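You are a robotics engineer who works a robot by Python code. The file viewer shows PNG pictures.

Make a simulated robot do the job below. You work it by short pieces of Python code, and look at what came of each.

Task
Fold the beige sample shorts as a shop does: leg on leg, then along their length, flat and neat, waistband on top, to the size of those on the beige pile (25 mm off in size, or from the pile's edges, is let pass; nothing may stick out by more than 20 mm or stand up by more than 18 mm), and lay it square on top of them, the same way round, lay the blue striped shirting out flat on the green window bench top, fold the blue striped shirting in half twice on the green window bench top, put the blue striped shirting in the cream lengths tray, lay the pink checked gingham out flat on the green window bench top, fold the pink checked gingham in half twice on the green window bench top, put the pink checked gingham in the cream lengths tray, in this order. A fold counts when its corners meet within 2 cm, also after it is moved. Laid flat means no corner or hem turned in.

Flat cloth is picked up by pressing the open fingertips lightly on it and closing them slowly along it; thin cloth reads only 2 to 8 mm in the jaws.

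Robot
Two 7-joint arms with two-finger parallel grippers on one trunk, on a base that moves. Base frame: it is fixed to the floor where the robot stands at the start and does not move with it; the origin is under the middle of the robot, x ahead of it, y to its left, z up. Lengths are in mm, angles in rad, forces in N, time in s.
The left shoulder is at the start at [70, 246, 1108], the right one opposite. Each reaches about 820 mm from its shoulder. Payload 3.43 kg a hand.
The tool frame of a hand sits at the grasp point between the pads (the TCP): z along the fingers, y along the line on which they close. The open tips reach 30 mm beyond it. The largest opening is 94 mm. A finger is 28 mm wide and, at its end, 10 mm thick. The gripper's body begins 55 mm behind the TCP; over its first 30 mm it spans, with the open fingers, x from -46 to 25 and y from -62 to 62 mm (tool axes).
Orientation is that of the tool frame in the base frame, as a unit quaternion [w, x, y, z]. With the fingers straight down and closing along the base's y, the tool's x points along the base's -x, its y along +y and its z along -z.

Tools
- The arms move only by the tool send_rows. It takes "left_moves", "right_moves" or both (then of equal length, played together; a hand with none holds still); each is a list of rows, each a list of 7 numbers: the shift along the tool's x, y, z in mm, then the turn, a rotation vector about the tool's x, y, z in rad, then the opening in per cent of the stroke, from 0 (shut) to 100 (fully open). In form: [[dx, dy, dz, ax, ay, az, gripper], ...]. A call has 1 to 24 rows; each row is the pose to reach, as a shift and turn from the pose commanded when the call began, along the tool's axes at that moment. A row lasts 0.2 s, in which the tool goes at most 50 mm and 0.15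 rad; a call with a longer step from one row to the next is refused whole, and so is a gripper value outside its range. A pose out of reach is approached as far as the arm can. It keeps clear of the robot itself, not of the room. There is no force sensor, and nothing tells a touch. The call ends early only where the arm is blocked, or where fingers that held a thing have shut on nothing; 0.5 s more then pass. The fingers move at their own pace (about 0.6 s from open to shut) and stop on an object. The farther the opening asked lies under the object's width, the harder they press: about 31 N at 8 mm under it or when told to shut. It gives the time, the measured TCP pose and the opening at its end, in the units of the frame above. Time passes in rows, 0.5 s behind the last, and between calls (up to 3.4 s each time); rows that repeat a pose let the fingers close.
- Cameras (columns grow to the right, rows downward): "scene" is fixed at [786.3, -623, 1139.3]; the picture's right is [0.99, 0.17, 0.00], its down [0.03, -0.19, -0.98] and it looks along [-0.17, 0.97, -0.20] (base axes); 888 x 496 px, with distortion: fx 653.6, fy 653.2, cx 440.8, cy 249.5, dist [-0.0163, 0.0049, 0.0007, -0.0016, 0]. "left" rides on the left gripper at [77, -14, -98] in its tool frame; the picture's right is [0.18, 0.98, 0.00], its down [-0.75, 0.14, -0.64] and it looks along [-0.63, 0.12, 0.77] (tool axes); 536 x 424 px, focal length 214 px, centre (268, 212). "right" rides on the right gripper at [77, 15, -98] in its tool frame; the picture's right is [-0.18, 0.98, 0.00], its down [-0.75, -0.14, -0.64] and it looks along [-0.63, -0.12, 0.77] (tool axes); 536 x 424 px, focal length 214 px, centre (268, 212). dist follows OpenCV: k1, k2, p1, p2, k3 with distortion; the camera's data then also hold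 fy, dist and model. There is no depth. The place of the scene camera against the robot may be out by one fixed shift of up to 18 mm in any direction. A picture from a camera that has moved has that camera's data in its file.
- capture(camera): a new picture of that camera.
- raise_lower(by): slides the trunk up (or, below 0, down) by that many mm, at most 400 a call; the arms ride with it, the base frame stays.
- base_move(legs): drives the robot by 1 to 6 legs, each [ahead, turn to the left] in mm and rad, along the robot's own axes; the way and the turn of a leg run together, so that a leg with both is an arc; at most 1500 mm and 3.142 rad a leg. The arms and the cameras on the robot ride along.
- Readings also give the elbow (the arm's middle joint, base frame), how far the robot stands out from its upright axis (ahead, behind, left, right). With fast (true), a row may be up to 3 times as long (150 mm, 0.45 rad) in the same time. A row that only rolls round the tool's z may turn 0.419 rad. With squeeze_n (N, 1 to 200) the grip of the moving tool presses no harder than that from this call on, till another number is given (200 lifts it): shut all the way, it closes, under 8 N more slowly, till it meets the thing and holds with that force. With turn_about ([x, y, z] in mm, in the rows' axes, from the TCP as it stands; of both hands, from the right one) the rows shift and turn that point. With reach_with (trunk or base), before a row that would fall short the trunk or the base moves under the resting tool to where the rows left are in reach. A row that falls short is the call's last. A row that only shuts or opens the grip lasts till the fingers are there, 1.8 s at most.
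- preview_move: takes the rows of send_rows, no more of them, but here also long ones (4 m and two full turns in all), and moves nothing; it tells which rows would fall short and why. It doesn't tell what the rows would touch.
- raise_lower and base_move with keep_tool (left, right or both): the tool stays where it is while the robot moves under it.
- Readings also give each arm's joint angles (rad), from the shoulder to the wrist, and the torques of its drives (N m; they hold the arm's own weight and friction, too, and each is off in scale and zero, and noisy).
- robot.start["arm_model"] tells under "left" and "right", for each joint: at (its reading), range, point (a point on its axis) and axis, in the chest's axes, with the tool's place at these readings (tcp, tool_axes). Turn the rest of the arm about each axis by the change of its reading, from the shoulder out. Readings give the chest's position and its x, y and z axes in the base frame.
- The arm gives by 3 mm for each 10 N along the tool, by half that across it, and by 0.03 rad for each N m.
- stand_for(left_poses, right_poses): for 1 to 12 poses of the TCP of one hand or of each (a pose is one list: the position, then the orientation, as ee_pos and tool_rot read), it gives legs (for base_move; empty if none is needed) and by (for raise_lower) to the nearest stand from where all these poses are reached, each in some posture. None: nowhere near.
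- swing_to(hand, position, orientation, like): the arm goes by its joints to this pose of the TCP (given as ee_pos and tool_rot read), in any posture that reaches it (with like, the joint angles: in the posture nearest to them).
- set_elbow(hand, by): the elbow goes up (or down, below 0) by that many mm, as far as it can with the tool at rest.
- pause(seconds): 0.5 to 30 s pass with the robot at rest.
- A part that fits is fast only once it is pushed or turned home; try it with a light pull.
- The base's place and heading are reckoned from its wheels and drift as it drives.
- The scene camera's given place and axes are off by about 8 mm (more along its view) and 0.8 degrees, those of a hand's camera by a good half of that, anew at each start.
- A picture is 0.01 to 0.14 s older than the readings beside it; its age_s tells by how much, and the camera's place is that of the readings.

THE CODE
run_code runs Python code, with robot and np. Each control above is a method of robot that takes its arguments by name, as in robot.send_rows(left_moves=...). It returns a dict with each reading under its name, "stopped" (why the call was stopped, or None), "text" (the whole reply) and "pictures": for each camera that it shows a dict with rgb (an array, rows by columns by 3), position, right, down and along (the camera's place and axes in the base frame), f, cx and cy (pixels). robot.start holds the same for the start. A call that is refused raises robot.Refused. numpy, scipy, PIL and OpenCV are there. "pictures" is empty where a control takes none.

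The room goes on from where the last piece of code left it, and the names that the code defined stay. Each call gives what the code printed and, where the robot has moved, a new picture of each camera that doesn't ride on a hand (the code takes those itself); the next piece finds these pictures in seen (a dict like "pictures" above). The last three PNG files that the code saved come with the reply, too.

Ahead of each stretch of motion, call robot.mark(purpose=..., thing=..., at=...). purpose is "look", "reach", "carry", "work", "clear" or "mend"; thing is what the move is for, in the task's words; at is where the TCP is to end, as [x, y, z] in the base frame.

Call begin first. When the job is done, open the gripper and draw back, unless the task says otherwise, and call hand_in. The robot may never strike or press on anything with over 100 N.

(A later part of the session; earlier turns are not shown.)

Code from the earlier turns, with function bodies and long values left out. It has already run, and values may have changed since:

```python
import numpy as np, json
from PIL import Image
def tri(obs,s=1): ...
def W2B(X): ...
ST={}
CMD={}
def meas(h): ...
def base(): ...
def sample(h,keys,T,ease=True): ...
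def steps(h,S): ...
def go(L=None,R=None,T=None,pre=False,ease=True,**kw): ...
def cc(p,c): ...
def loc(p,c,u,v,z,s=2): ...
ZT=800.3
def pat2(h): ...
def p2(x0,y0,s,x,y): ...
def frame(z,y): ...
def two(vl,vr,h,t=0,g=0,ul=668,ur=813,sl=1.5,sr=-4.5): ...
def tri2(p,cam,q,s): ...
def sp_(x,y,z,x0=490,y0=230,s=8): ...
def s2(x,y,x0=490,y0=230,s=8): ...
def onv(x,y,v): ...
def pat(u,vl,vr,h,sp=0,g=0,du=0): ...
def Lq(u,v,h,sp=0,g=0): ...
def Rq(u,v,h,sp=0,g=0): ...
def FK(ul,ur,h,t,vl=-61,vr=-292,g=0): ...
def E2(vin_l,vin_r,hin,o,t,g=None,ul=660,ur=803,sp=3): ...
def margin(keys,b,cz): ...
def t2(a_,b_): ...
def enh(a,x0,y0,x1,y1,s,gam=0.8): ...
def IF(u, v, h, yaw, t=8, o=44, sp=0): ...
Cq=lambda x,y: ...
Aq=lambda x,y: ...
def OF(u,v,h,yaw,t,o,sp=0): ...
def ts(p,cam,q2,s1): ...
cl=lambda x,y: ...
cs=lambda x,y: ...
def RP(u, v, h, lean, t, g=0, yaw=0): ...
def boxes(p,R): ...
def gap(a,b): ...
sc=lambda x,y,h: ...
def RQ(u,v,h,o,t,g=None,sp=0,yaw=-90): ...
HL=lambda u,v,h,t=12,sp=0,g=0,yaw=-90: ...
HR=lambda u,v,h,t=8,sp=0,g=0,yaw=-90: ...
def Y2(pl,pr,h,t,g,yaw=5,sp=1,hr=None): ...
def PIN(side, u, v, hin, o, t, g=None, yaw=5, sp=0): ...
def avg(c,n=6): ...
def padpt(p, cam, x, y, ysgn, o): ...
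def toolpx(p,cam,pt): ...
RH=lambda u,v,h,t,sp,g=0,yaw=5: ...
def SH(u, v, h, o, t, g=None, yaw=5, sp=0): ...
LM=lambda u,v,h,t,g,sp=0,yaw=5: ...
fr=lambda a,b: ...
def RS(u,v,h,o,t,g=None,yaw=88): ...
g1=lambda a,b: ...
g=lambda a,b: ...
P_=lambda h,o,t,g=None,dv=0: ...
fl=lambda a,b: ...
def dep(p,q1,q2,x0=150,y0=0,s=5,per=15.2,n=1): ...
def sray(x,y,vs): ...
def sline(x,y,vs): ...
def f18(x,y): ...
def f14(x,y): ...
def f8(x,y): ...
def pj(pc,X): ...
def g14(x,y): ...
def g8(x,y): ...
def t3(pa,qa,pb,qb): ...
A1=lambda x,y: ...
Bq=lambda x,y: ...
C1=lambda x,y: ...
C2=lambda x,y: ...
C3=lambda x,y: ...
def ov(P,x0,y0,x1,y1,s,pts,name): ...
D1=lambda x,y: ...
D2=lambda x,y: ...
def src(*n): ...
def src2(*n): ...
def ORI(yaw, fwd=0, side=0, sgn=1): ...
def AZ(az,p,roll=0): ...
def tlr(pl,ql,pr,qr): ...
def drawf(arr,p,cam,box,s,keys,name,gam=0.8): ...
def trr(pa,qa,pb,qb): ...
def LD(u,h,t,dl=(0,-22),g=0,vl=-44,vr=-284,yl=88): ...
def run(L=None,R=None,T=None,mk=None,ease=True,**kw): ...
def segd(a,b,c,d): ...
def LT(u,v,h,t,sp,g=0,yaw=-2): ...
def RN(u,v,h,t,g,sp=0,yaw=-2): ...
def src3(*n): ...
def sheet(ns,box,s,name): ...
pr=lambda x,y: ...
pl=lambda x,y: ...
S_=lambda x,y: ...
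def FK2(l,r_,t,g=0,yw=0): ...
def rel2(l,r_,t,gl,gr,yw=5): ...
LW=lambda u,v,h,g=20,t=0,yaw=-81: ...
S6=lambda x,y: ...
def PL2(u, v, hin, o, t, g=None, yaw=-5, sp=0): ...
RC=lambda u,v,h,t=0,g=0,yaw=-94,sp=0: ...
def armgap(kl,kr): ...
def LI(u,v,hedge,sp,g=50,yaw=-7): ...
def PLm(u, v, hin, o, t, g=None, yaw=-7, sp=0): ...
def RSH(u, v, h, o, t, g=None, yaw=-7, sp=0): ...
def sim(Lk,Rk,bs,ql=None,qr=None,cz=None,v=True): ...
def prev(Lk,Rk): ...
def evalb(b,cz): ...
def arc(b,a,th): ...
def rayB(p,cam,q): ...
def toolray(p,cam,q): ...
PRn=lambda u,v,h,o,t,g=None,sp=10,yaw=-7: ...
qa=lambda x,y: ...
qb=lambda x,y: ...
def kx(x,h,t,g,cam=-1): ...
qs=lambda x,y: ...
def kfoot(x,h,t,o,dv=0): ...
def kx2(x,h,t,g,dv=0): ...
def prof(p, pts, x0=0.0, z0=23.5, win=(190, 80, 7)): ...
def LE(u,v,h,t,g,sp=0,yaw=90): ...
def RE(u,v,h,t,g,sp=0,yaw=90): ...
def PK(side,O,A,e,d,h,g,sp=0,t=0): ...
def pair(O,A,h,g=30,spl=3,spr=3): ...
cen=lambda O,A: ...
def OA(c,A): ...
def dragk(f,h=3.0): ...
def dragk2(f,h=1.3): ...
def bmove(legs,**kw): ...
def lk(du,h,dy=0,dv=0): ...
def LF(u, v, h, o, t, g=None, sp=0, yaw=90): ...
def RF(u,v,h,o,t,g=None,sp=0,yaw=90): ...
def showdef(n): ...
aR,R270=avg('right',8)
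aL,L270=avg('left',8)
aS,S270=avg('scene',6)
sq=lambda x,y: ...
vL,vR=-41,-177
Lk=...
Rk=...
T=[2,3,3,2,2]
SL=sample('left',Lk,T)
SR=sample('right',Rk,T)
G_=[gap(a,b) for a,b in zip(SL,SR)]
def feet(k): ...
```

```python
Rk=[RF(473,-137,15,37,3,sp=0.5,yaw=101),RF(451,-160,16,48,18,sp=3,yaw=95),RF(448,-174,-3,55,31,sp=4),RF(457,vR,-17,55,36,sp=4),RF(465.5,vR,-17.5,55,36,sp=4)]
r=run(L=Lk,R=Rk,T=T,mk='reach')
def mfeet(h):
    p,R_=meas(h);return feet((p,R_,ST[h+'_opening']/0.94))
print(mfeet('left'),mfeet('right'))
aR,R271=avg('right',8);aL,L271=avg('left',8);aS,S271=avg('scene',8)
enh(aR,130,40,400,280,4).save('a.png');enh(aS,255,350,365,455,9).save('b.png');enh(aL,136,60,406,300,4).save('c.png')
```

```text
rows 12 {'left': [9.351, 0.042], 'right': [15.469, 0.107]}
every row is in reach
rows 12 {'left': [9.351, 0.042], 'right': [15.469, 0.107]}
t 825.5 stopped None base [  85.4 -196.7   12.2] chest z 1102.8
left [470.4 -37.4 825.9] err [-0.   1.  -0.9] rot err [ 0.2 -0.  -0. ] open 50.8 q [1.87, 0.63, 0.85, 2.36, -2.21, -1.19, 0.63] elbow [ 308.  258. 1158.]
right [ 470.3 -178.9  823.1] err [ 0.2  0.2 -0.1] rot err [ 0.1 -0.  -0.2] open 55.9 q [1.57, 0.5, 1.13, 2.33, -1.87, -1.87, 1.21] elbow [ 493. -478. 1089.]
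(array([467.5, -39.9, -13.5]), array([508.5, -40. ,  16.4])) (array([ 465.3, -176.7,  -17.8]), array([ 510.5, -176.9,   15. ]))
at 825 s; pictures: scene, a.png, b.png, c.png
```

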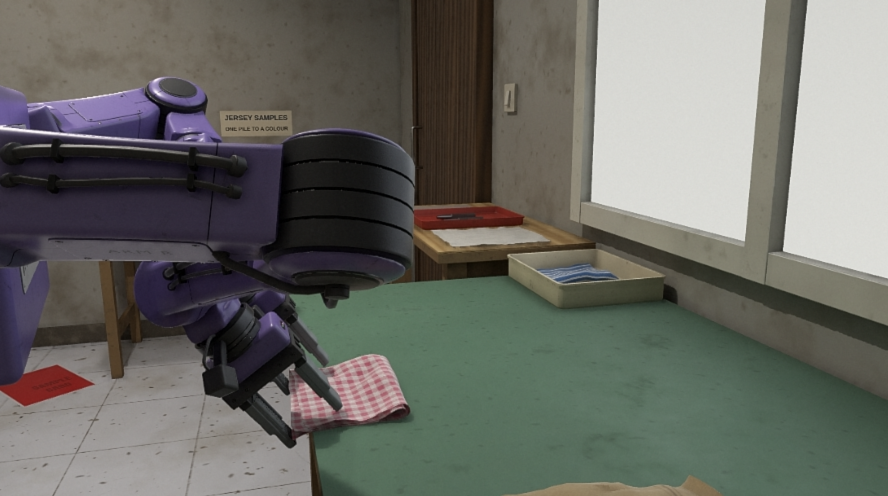

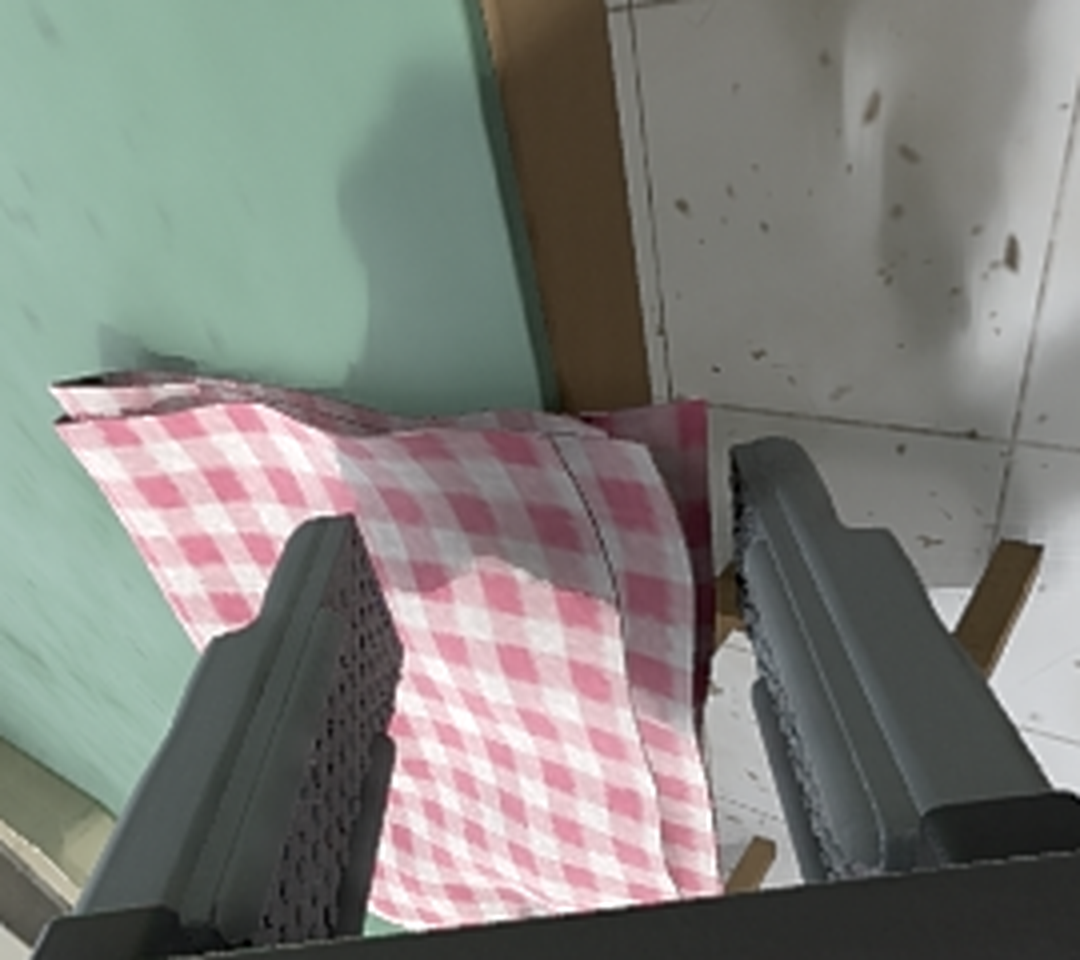

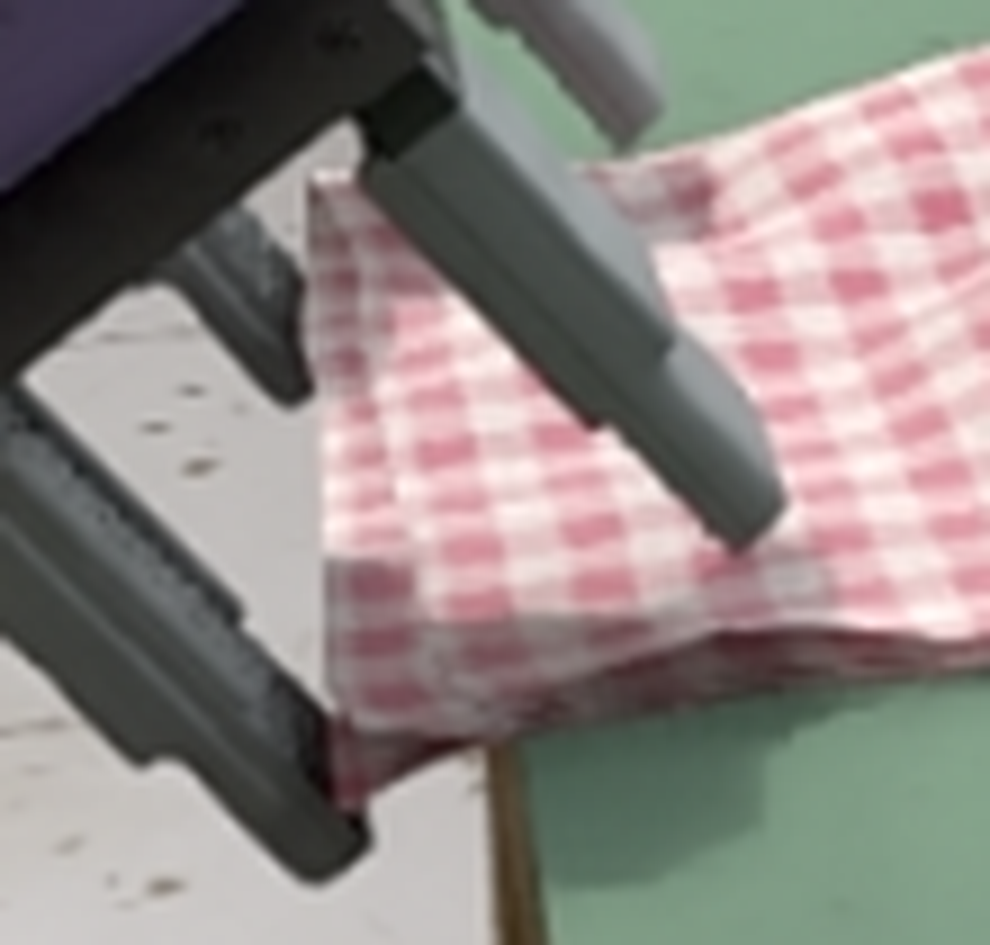

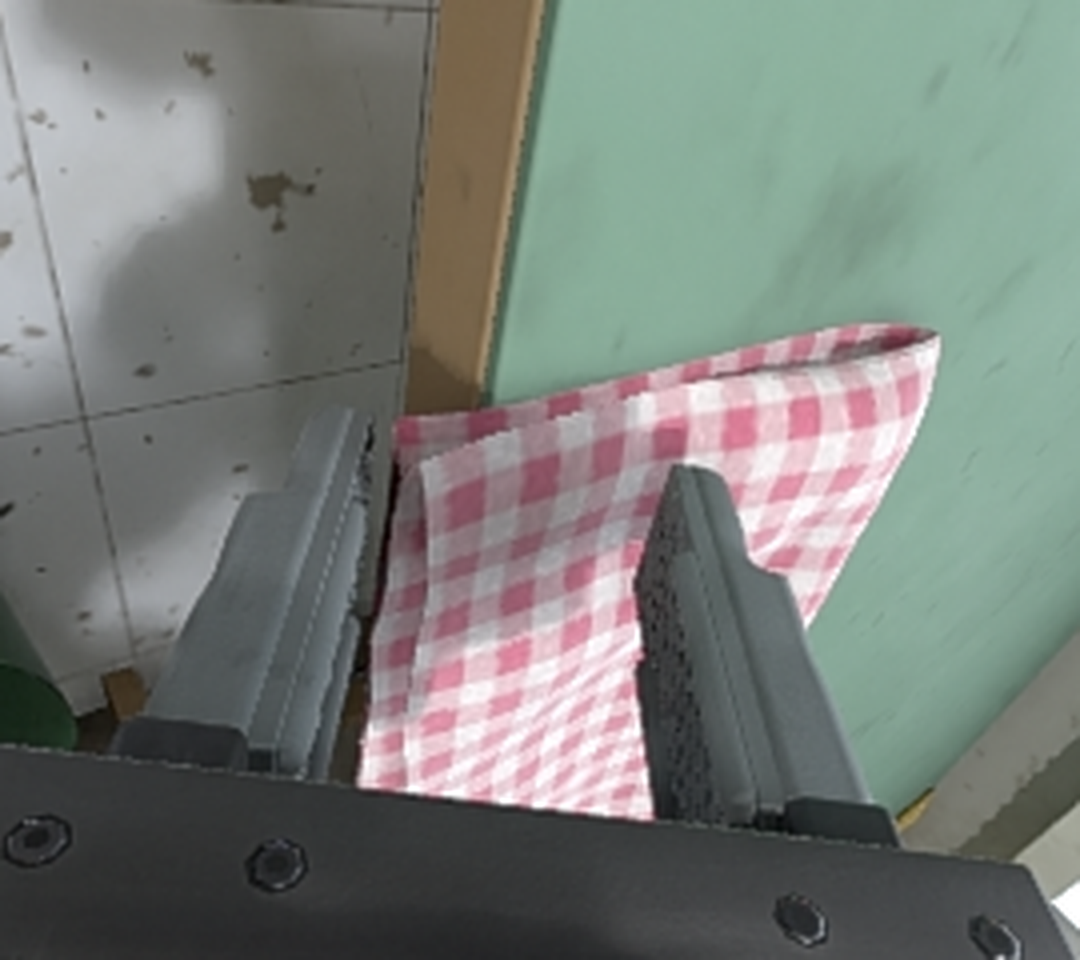

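```python
sq=lambda x,y:(255+x/9-.5,350+y/9-.5)
def jaw(h,X):
    p,R_=meas(h);f=mfeet(h)[0];d=np.array(X)-f;y=R_[:,1]*np.sign(R_[0,1]);return dict(s=round(float(-d@R_[:,2]),1),n=round(float(d@y),1),x=round(float(d@R_[:,0]),1))
for nm,a,b in[('NL',(706,400),(338,812)),('FR',(643,443),(352,728)),('NR',(553,436),(462,708))]:
    X,res=ts(R271,'right',p2(130,40,4,*a),sq(*b));print(nm,X,res,jaw('right',X))
def onu(p,cam,q,u):
    o,d=rayB(p,cam,q);X=o+d*(u-o[0])/d[0];X[2]-=ZT;return X.round(1)
for nm,q,u in[('NLh',(711,520),458.5),('NLh',(713,600),458.5),('NLh',(708,690),459),('FRh',(692,580),459.5),('FRh',(696,700),460),('top',(612,580),473),('top',(630,700),472)]:
    X=onu(R271,'right',p2(130,40,4,*q),u);print(nm,X,jaw('right',X))
for nm,a,b in[('tube bottom',(396,418),(257,180)),('tube top',(419,462),(278,262))]:
    X,res=tri([(cc(L271,'left'),*p2(136,60,4,*a)),(cc(L270,'left'),*p2(215,160,10,*b))],2);X=W2B(X);X[2]-=ZT;print(nm,X.round(1),res,jaw('left',X))
X,res=ts(L271,'left',p2(136,60,4,419,462),sq(315,173));print('tube top',X,res,jaw('left',X))
for nm,q,u in[('bot',(392,520),462),('bot',(385,590),461),('top',(428,560),467),('top',(422,650),468)]:
    X=onu(L271,'left',p2(136,60,4,*q),u);print(nm,X,jaw('left',X))
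print('scene tips',ts(R271,'right',p2(130,40,4,733,447),sq(368,843)),ts(R271,'right',p2(130,40,4,353,514),sq(737,552)))
Image.fromarray(aR.astype(np.uint8)).resize((1072,848),Image.LANCZOS).save('a.png');Image.fromarray(aL.astype(np.uint8)).resize((1072,848),Image.LANCZOS).save('b.png')
```

```text
NL [ 457.2 -207.1   -1.4] [2.2, 2.2] {'s': 20.1, 'n': 3.2, 'x': 29.1}
FR [ 459.1 -207.5    9.9] [2.0, 2.0] {'s': 28.1, 'n': 11.4, 'x': 28.9}
NR [ 472.2 -206.2    9.8] [1.5, 1.5] {'s': 20.3, 'n': 21.9, 'x': 28.1}
NLh [ 458.5 -190.9 -799.1] {'s': -625.4, 'n': -464.8, 'x': 59.5}
NLh [ 458.5 -178.7 -798.2] {'s': -625.5, 'n': -464.3, 'x': 47.3}
NLh [ 459.  -163.4 -795.7] {'s': -624.8, 'n': -462.5, 'x': 31.9}
FRh [ 459.5 -184.1 -794.9] {'s': -623.1, 'n': -461.5, 'x': 52.5}
FRh [ 460.  -162.7 -793.8] {'s': -623.9, 'n': -460.6, 'x': 31.1}
top [ 473.  -179.8 -795.7] {'s': -631.9, 'n': -451.1, 'x': 48.8}
top [ 472.  -157.7 -793.7] {'s': -631.2, 'n': -450.8, 'x': 26.6}
tube bottom [465.  -19.4  -3. ] [0.3, 0.3] {'s': 11.7, 'n': 4.1, 'x': 19.6}
tube top [464.2 -21.5   5.7] [0.2, 0.2] {'s': 18.9, 'n': 8.6, 'x': 16.9}
tube top [459.9 -18.2   9.4] [1.6, 1.6] {'s': 24.8, 'n': 7.3, 'x': 19.7}
bot [ 462.   -33.9 -796.8] {'s': -627.4, 'n': -465.3, 'x': 58.7}
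bot [ 461.   -47.8 -795.3] {'s': -626.8, 'n': -465.2, 'x': 44.7}
top [ 467.   -40.9 -792.6] {'s': -627.6, 'n': -458.8, 'x': 51.7}
top [ 468.   -63.2 -792. ] {'s': -629.6, 'n': -457.6, 'x': 29.5}
scene tips (array([ 460.5, -193.9,  -13.2]), [1.9, 1.9]) (array([ 507.3, -191.9,   18.3]), [0.3, 0.3])
at 825 s; pictures: a.png, b.png
```

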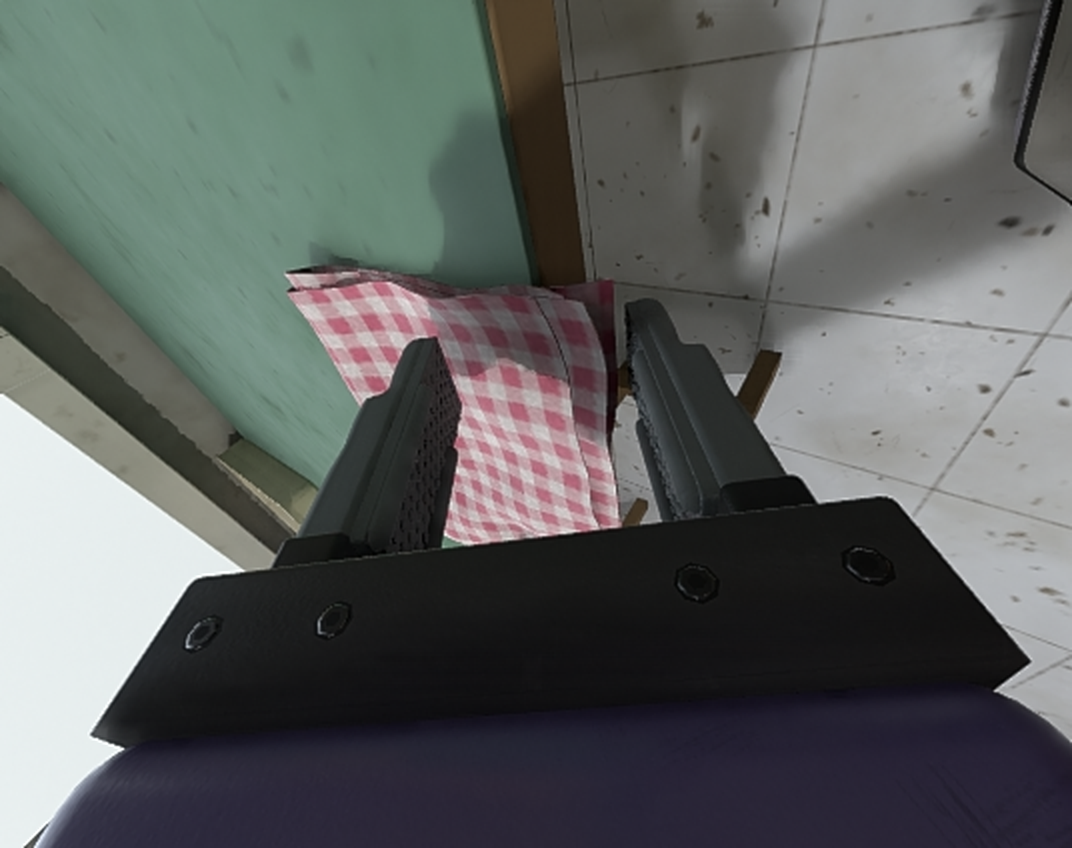

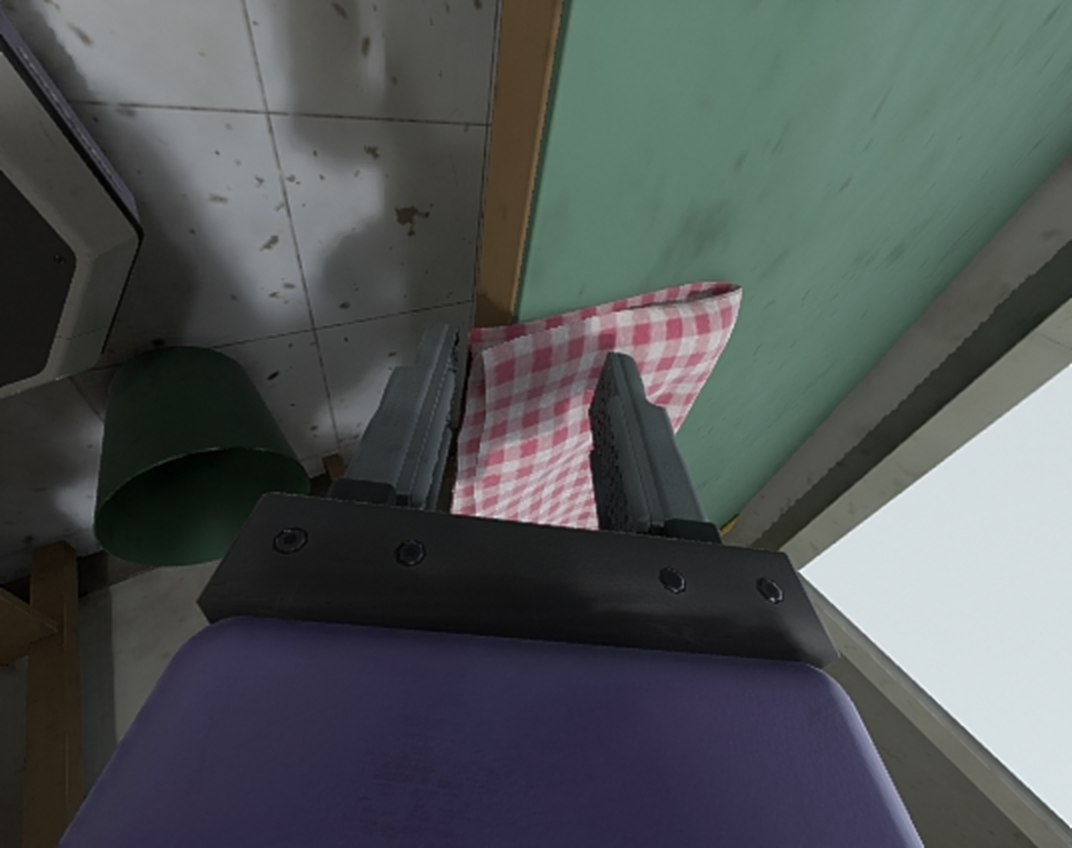

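```python
for nm,a,b in[('NL',(706,400),(517,103)),('FR',(643,443),(510,150)),('NR',(553,436),(293,140))]:
    X,res=tri([(cc(R271,'right'),*p2(130,40,4,*a)),(cc(R270,'right'),*p2(270,25,7,*b))],2);X=W2B(X);X[2]-=ZT;print(nm,X.round(1),res,jaw('right',X))
def onu(p,cam,q,u):
    o,d=rayB(p,cam,q);X=o+d*(u-o[0])/d[0];return X.round(1)
for nm,q,u in[('NLh',(711,520),460.5),('NLh',(713,600),460),('NLh',(708,690),460.5),('FRh',(692,580),460.5),('FRh',(696,700),460.5),('top',(612,580),473.5),('top',(630,700),472)]:
    X=onu(R271,'right',p2(130,40,4,*q),u);print(nm,X,jaw('right',X))
for nm,q,u in[('bot',(392,520),463),('bot',(385,590),462),('top',(428,560),467.5),('top',(422,650),468.5)]:
    X=onu(L271,'left',p2(136,60,4,*q),u);print(nm,X,jaw('left',X))
for q in[(760,351),(781,353),(622,368),(620,398),(640,499)]: print(q,loc(R271,'right',*q,0))
for q in[(325,457),(340,455)]: print(q,loc(L271,'left',*q,0))
enh(aR,290,160,410,275,9,0.6).save('a.png')
```

```text
NL [ 461.8 -202.8   -5.7] [0.4, 0.4] {'s': 13.6, 'n': 4.4, 'x': 25.2}
FR [ 464.8 -201.3    4.2] [1.1, 1.1] {'s': 19.8, 'n': 12.6, 'x': 23.3}
NR [ 478.  -201.     4.8] [0.7, 0.7] {'s': 12.5, 'n': 23.6, 'x': 23.4}
NLh [ 460.5 -188.2   -2.3] {'s': 16.1, 'n': 5.3, 'x': 10.4}
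NLh [ 460.  -176.2   -0.5] {'s': 17.0, 'n': 5.9, 'x': -1.7}
NLh [ 460.5 -160.6    2.1] {'s': 17.8, 'n': 7.8, 'x': -17.4}
FRh [ 460.5 -182.7    3.7] {'s': 20.6, 'n': 8.8, 'x': 4.5}
FRh [ 460.5 -161.8    5.7] {'s': 20.7, 'n': 9.9, 'x': -16.4}
top [ 473.5 -179.2    4. ] {'s': 13.0, 'n': 19.5, 'x': 1.5}
top [ 472.  -157.7    6.6] {'s': 14.4, 'n': 19.7, 'x': -20.1}
bot [463.  -35.5   2. ] {'s': 15.5, 'n': 5.5, 'x': 3.1}
bot [462.  -49.6   3.4] {'s': 16.0, 'n': 5.5, 'x': -11.1}
top [467.5 -41.7   7. ] {'s': 16.4, 'n': 12.1, 'x': -3.2}
top [468.5 -64.1   7.6] {'s': 14.4, 'n': 13.3, 'x': -25.5}
(760, 351) [553.7 377.3   0. ]
(781, 353) [512.  372.4   0. ]
(622, 368) [901.  521.5   0. ]
(620, 398) [914.2 641.5  -0. ]
(640, 499) [ 858.2 1135.8    0. ]
(325, 457) [ 521.2 -967.    -0. ]
(340, 455) [ 560.8 -978.9    0. ]
at 825 s; pictures: a.png
```

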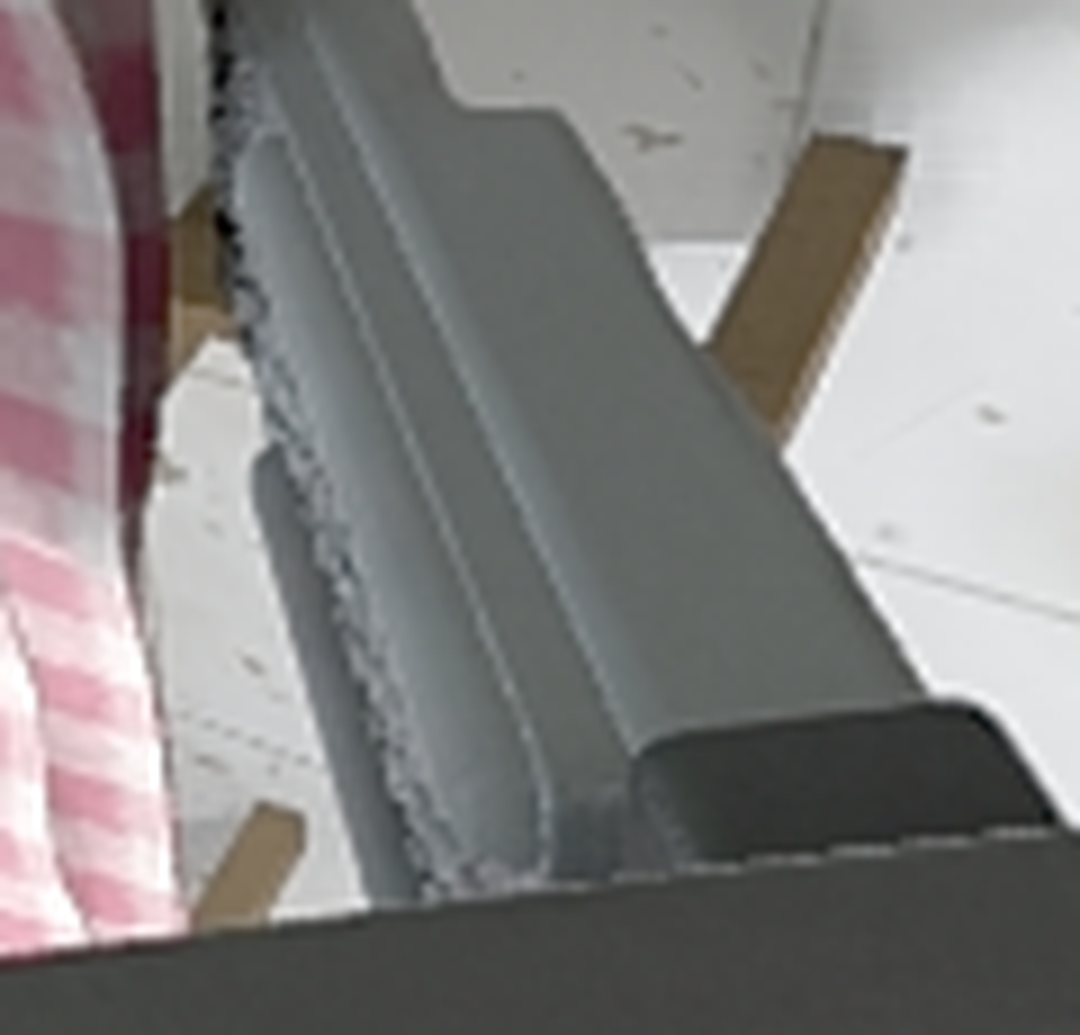

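```python
Lk=[LF(471.3,vL,-10.3,50,36,sp=5),LF(473,vL,-1.5,40,36,sp=5),LF(475.8,vL,6.5,28,36,sp=5)]
Rk=[RF(469.8,vR,-14.6,52,36,sp=4),RF(471.3,vR,-4.5,40,36,sp=4),RF(474.8,vR,5,28,36,sp=4)]
r=run(L=Lk,R=Rk,T=[2,3,3],mk='reach',ease=False)
print(mfeet('left'),mfeet('right'))
aR,R272=avg('right',8);aL,L272=avg('left',8);aS,S272=avg('scene',8)
enh(aR,170,90,370,280,5).save('a.png');enh(aS,255,350,365,455,9).save('b.png');enh(aL,166,100,366,290,5).save('c.png')
```

```text
rows 8 {'left': [2.104, 0.0], 'right': [2.46, 0.0]}
every row is in reach
rows 8 {'left': [2.104, 0.0], 'right': [2.46, 0.0]}
t 827.6 stopped None base [  85.4 -196.7   12.2] chest z 1102.4
left [469.4 -37.5 839.1] err [-0.2  0.9 -0.1] rot err [ 0.2 -0.  -0. ] open 27.8 q [1.92, 0.64, 0.86, 2.39, -2.16, -1.19, 0.61] elbow [ 304.  260. 1168.]
right [ 468.3 -178.7  837.3] err [-0.2  0.4 -0.4] rot err [ 0.2  0.  -0.2] open 28.1 q [1.59, 0.51, 1.16, 2.36, -1.81, -1.9, 1.21] elbow [ 493. -480. 1095.]
(array([475.7, -40.1,   6.4]), array([498.2, -40.1,  22.8])) (array([ 474.5, -176.5,    4.5]), array([ 497.3, -176.6,   21. ]))
at 828 s; pictures: scene, a.png, b.png, c.png
```

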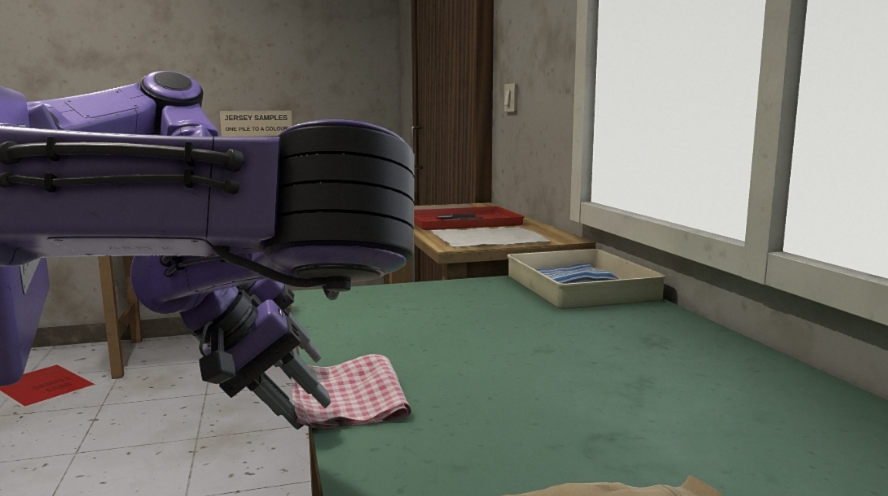

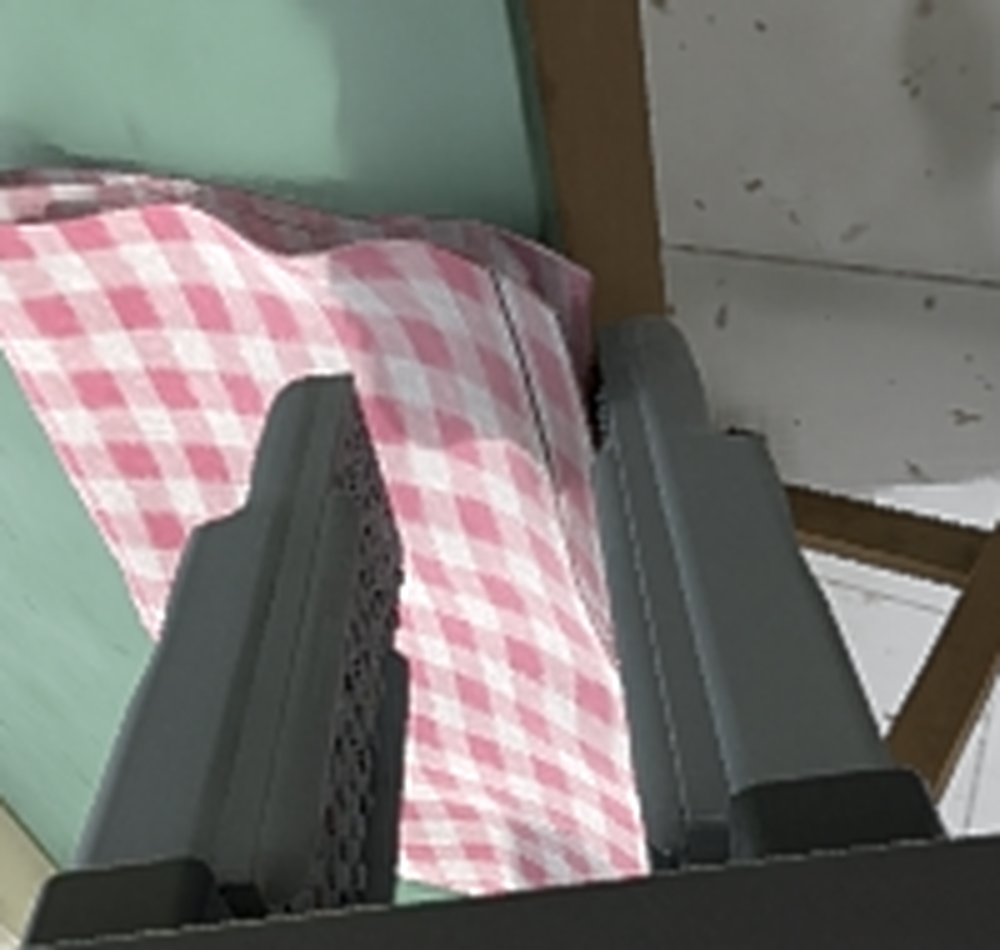

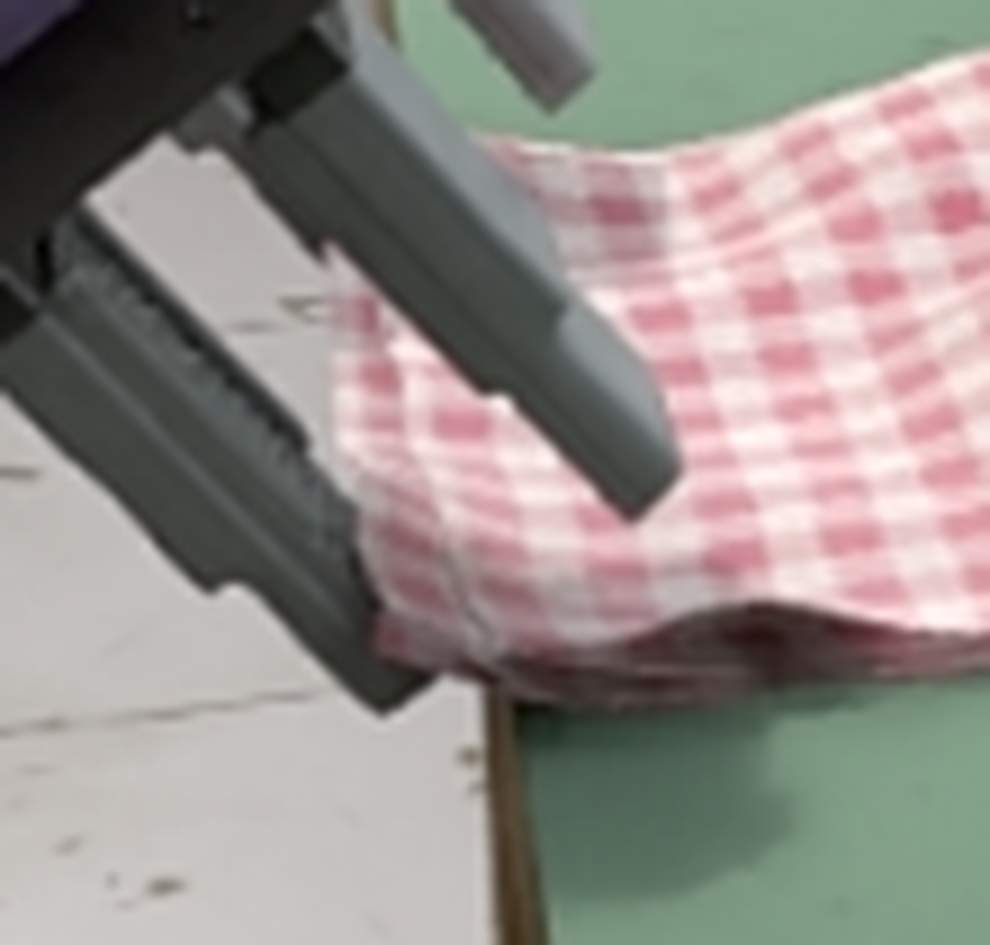

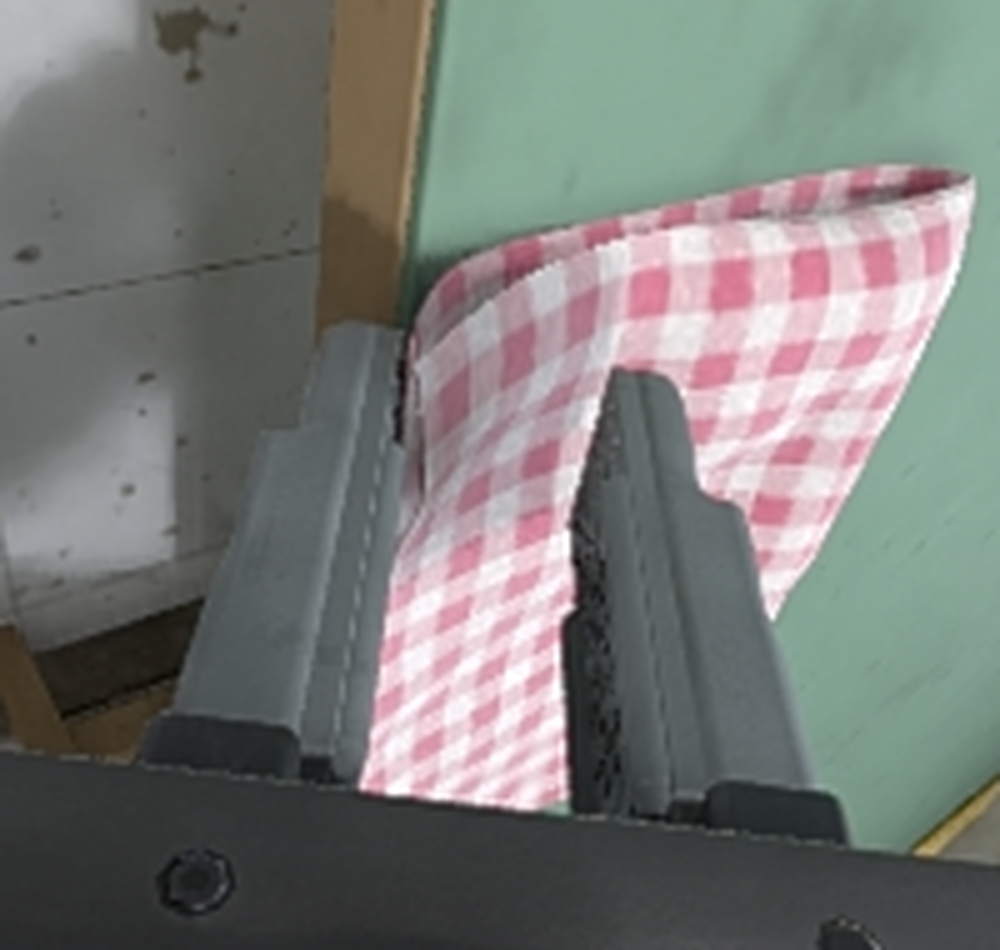

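```python
def jawq(p,h,q,x):
    o,d=toolray(p,h,q);X=o+d*(x-o[0])/d[0];R_=meas(h)[1];sg=np.sign(R_[0,1]);return round(30-X[2],1),round(sg*X[1]+ST[h+'_opening']/2,1)
print('lower tip',[jawq(R272,'right',p2(170,90,5,598,328),x) for x in(8,10,12)],'upper tip',[jawq(R272,'right',p2(170,90,5,353,374),x) for x in(8,10,12)])
print('rail',[jawq(R272,'right',p2(170,90,5,597,457),x) for x in(12,14)])
for nm,q in[('NR',(492,268)),('t1',(522,365)),('t2',(540,425)),('t3',(555,485)),('t4',(580,565)),('FR',(552,313)),('f1',(578,400)),('f2',(592,470)),('NL',(590,272))]:
    print(nm,[(x,)+jawq(R272,'right',p2(170,90,5,*q),x) for x in(24,16,8,0,-8)])
sq=lambda x,y:(255+x/9-.5,350+y/9-.5)
for nm,a,b in[('NL',(590,272),(378,655)),('NR',(492,268),(497,655)),('tip',(598,328),(437,672))]:
    X,res=ts(R272,'right',p2(170,90,5,*a),sq(*b));print(nm,X,res,jaw('right',X+[0,0,0]))
enh(aS,280,385,325,435,20,0.7).save('b.png');enh(aR,245,130,305,230,10,0.7).save('a.png');enh(aL,230,145,290,235,10,0.7).save('c.png')
```

```text
lower tip [(np.float64(-9.5), np.float64(-0.9)), (np.float64(-5.3), np.float64(-0.8)), (np.float64(-1.1), np.float64(-0.7))] upper tip [(np.float64(-8.4), np.float64(30.8)), (np.float64(-4.2), np.float64(29.8)), (np.float64(-0.1), np.float64(28.9))]
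rail [(np.float64(26.8), np.float64(1.6)), (np.float64(30.0), np.float64(1.7))]
NR [(24, np.float64(5.4), np.float64(9.8)), (16, np.float64(-14.6), np.float64(11.1)), (8, np.float64(-34.7), np.float64(12.5)), (0, np.float64(-54.7), np.float64(13.9)), (-8, np.float64(-74.7), np.float64(15.2))]
t1 [(24, np.float64(28.7), np.float64(7.1)), (16, np.float64(12.9), np.float64(8.0)), (8, np.float64(-3.0), np.float64(8.9)), (0, np.float64(-18.8), np.float64(9.8)), (-8, np.float64(-34.7), np.float64(10.7))]
t2 [(24, np.float64(39.7), np.float64(5.9)), (16, np.float64(25.9), np.float64(6.6)), (8, np.float64(12.0), np.float64(7.3)), (0, np.float64(-1.8), np.float64(8.0)), (-8, np.float64(-15.7), np.float64(8.7))]
t3 [(24, np.float64(48.9), np.float64(5.2)), (16, np.float64(36.7), np.float64(5.7)), (8, np.float64(24.5), np.float64(6.2)), (0, np.float64(12.2), np.float64(6.8)), (-8, np.float64(0.0), np.float64(7.3))]
t4 [(24, np.float64(59.1), np.float64(4.0)), (16, np.float64(48.7), np.float64(4.3)), (8, np.float64(38.3), np.float64(4.6)), (0, np.float64(28.0), np.float64(4.9)), (-8, np.float64(17.6), np.float64(5.3))]
FR [(24, np.float64(19.0), np.float64(3.9)), (16, np.float64(1.5), np.float64(4.3)), (8, np.float64(-16.1), np.float64(4.6)), (0, np.float64(-33.7), np.float64(4.9)), (-8, np.float64(-51.3), np.float64(5.2))]
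f1 [(24, np.float64(36.7), np.float64(2.6)), (16, np.float64(22.3), np.float64(2.7)), (8, np.float64(7.8), np.float64(2.8)), (0, np.float64(-6.6), np.float64(2.8)), (-8, np.float64(-21.0), np.float64(2.9))]
f2 [(24, np.float64(47.7), np.float64(2.3)), (16, np.float64(35.2), np.float64(2.3)), (8, np.float64(22.8), np.float64(2.3)), (0, np.float64(10.3), np.float64(2.3)), (-8, np.float64(-2.1), np.float64(2.3))]
NL [(24, np.float64(11.0), np.float64(-0.4)), (16, np.float64(-8.0), np.float64(-0.8)), (8, np.float64(-27.1), np.float64(-1.3)), (0, np.float64(-46.1), np.float64(-1.7)), (-8, np.float64(-65.1), np.float64(-2.2))]
NL [ 462.5 -206.3   18.2] [1.5, 1.5] {'s': 20.2, 'n': -1.5, 'x': 28.4}
NR [ 477.  -203.1   14.9] [1.5, 1.5] {'s': 8.8, 'n': 8.2, 'x': 26.0}
tip [ 469.6 -193.4    8.5] [1.1, 1.1] {'s': 7.3, 'n': -1.5, 'x': 16.4}
at 828 s; pictures: b.png, a.png, c.png
```

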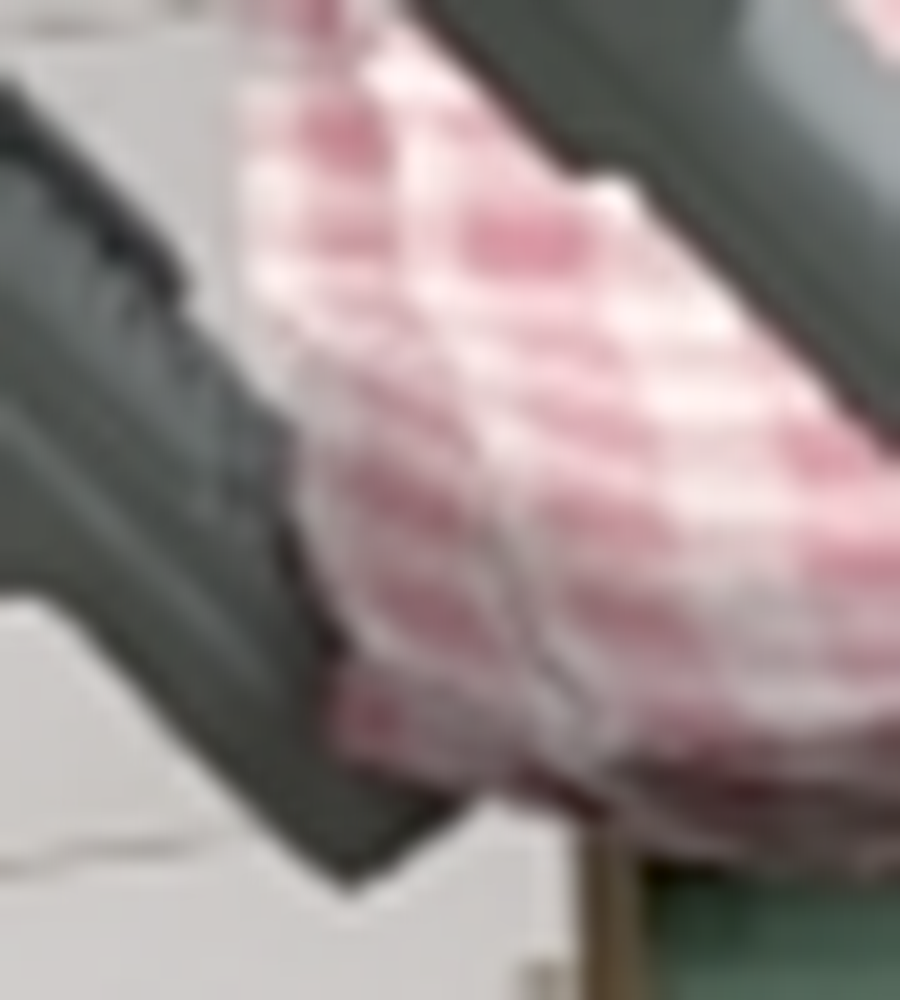

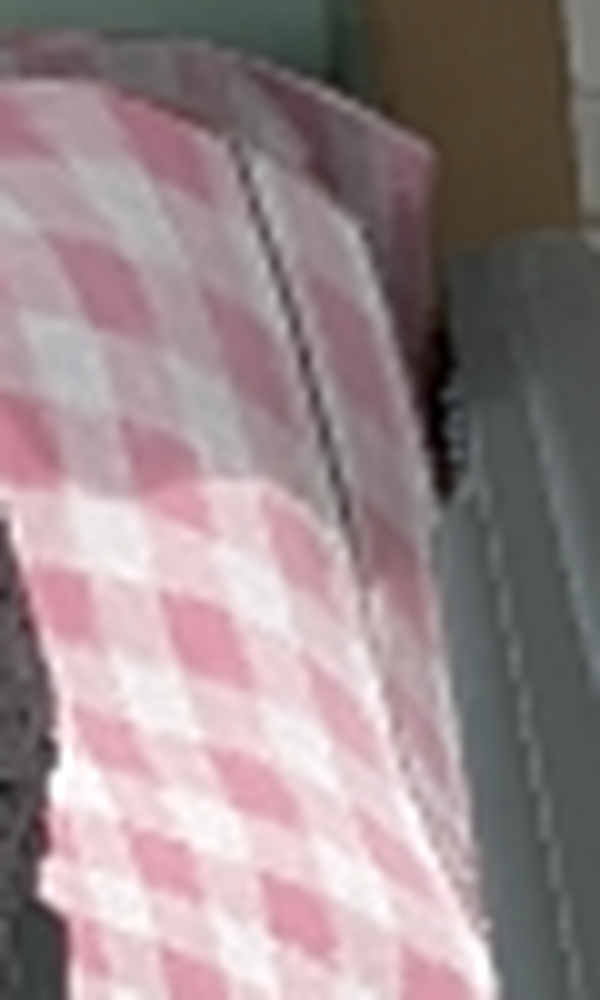

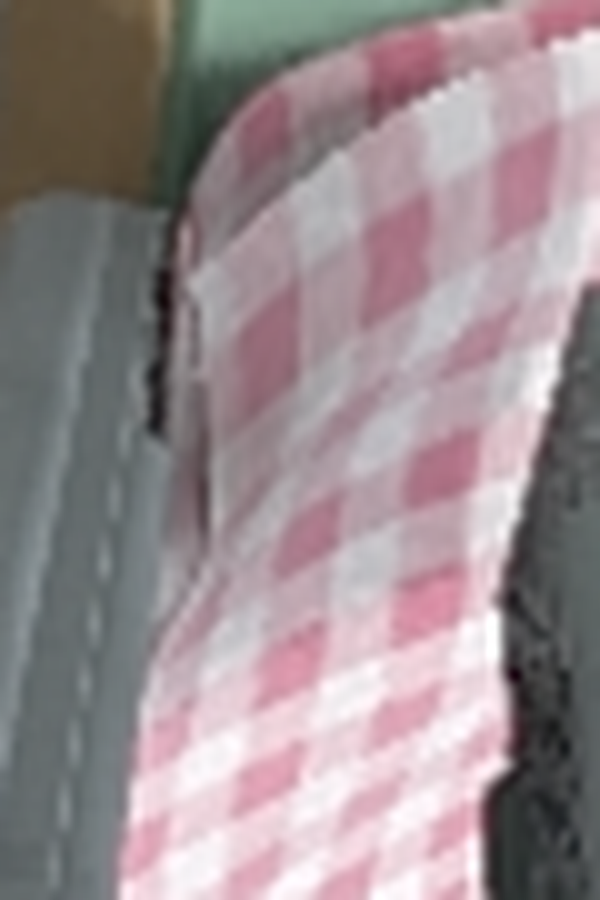

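```python
Lk=[LF(475.8,vL,6.5,14,36,sp=5),LF(475.6,vL,6.7,3.5,36,0,sp=5),LF(475.6,vL,6.7,3.5,36,0,sp=5)]
Rk=[RF(474.9,vR,5,14,36,sp=4),RF(475,vR,5,3.5,36,0,sp=4),RF(475,vR,5,3.5,36,0,sp=4)]
r=run(L=Lk,R=Rk,T=[2,2,2],mk='reach',ease=False)
print(mfeet('left'),mfeet('right'))
aR,R273=avg('right',8);aL,L273=avg('left',8);aS,S273=avg('scene',8)
enh(aR,170,90,370,280,5).save('a.png');enh(aS,255,350,365,455,9).save('b.png');enh(aL,166,100,366,290,5).save('c.png')
```

```text
rows 6 {'left': [3.5, 0.0], 'right': [3.46, 0.0]}
every row is in reach
rows 6 {'left': [3.5, 0.0], 'right': [3.46, 0.0]}
t 829.8 stopped None base [  85.4 -196.7   12.2] chest z 1102.4
left [458.7 -38.  832.4] err [-0.7  0.4  0.2] rot err [ 0.2 -0.  -0. ] open 4.3 q [1.9, 0.64, 0.85, 2.41, -2.2, -1.21, 0.65] elbow [ 305.  260. 1163.]
right [ 458.8 -178.6  832.9] err [-0.   0.5  2.4] rot err [ 0.3 -0.6 -0.3] open 5.7 q [1.58, 0.48, 1.14, 2.37, -1.82, -1.93, 1.27] elbow [ 495. -473. 1093.]
(array([474.6, -40.5,   6.7]), array([478. , -40.5,   9.2])) (array([ 474.4, -176.5,    6.9]), array([ 479. , -176.5,   10.3]))
at 830 s; pictures: scene, a.png, b.png, c.png
```

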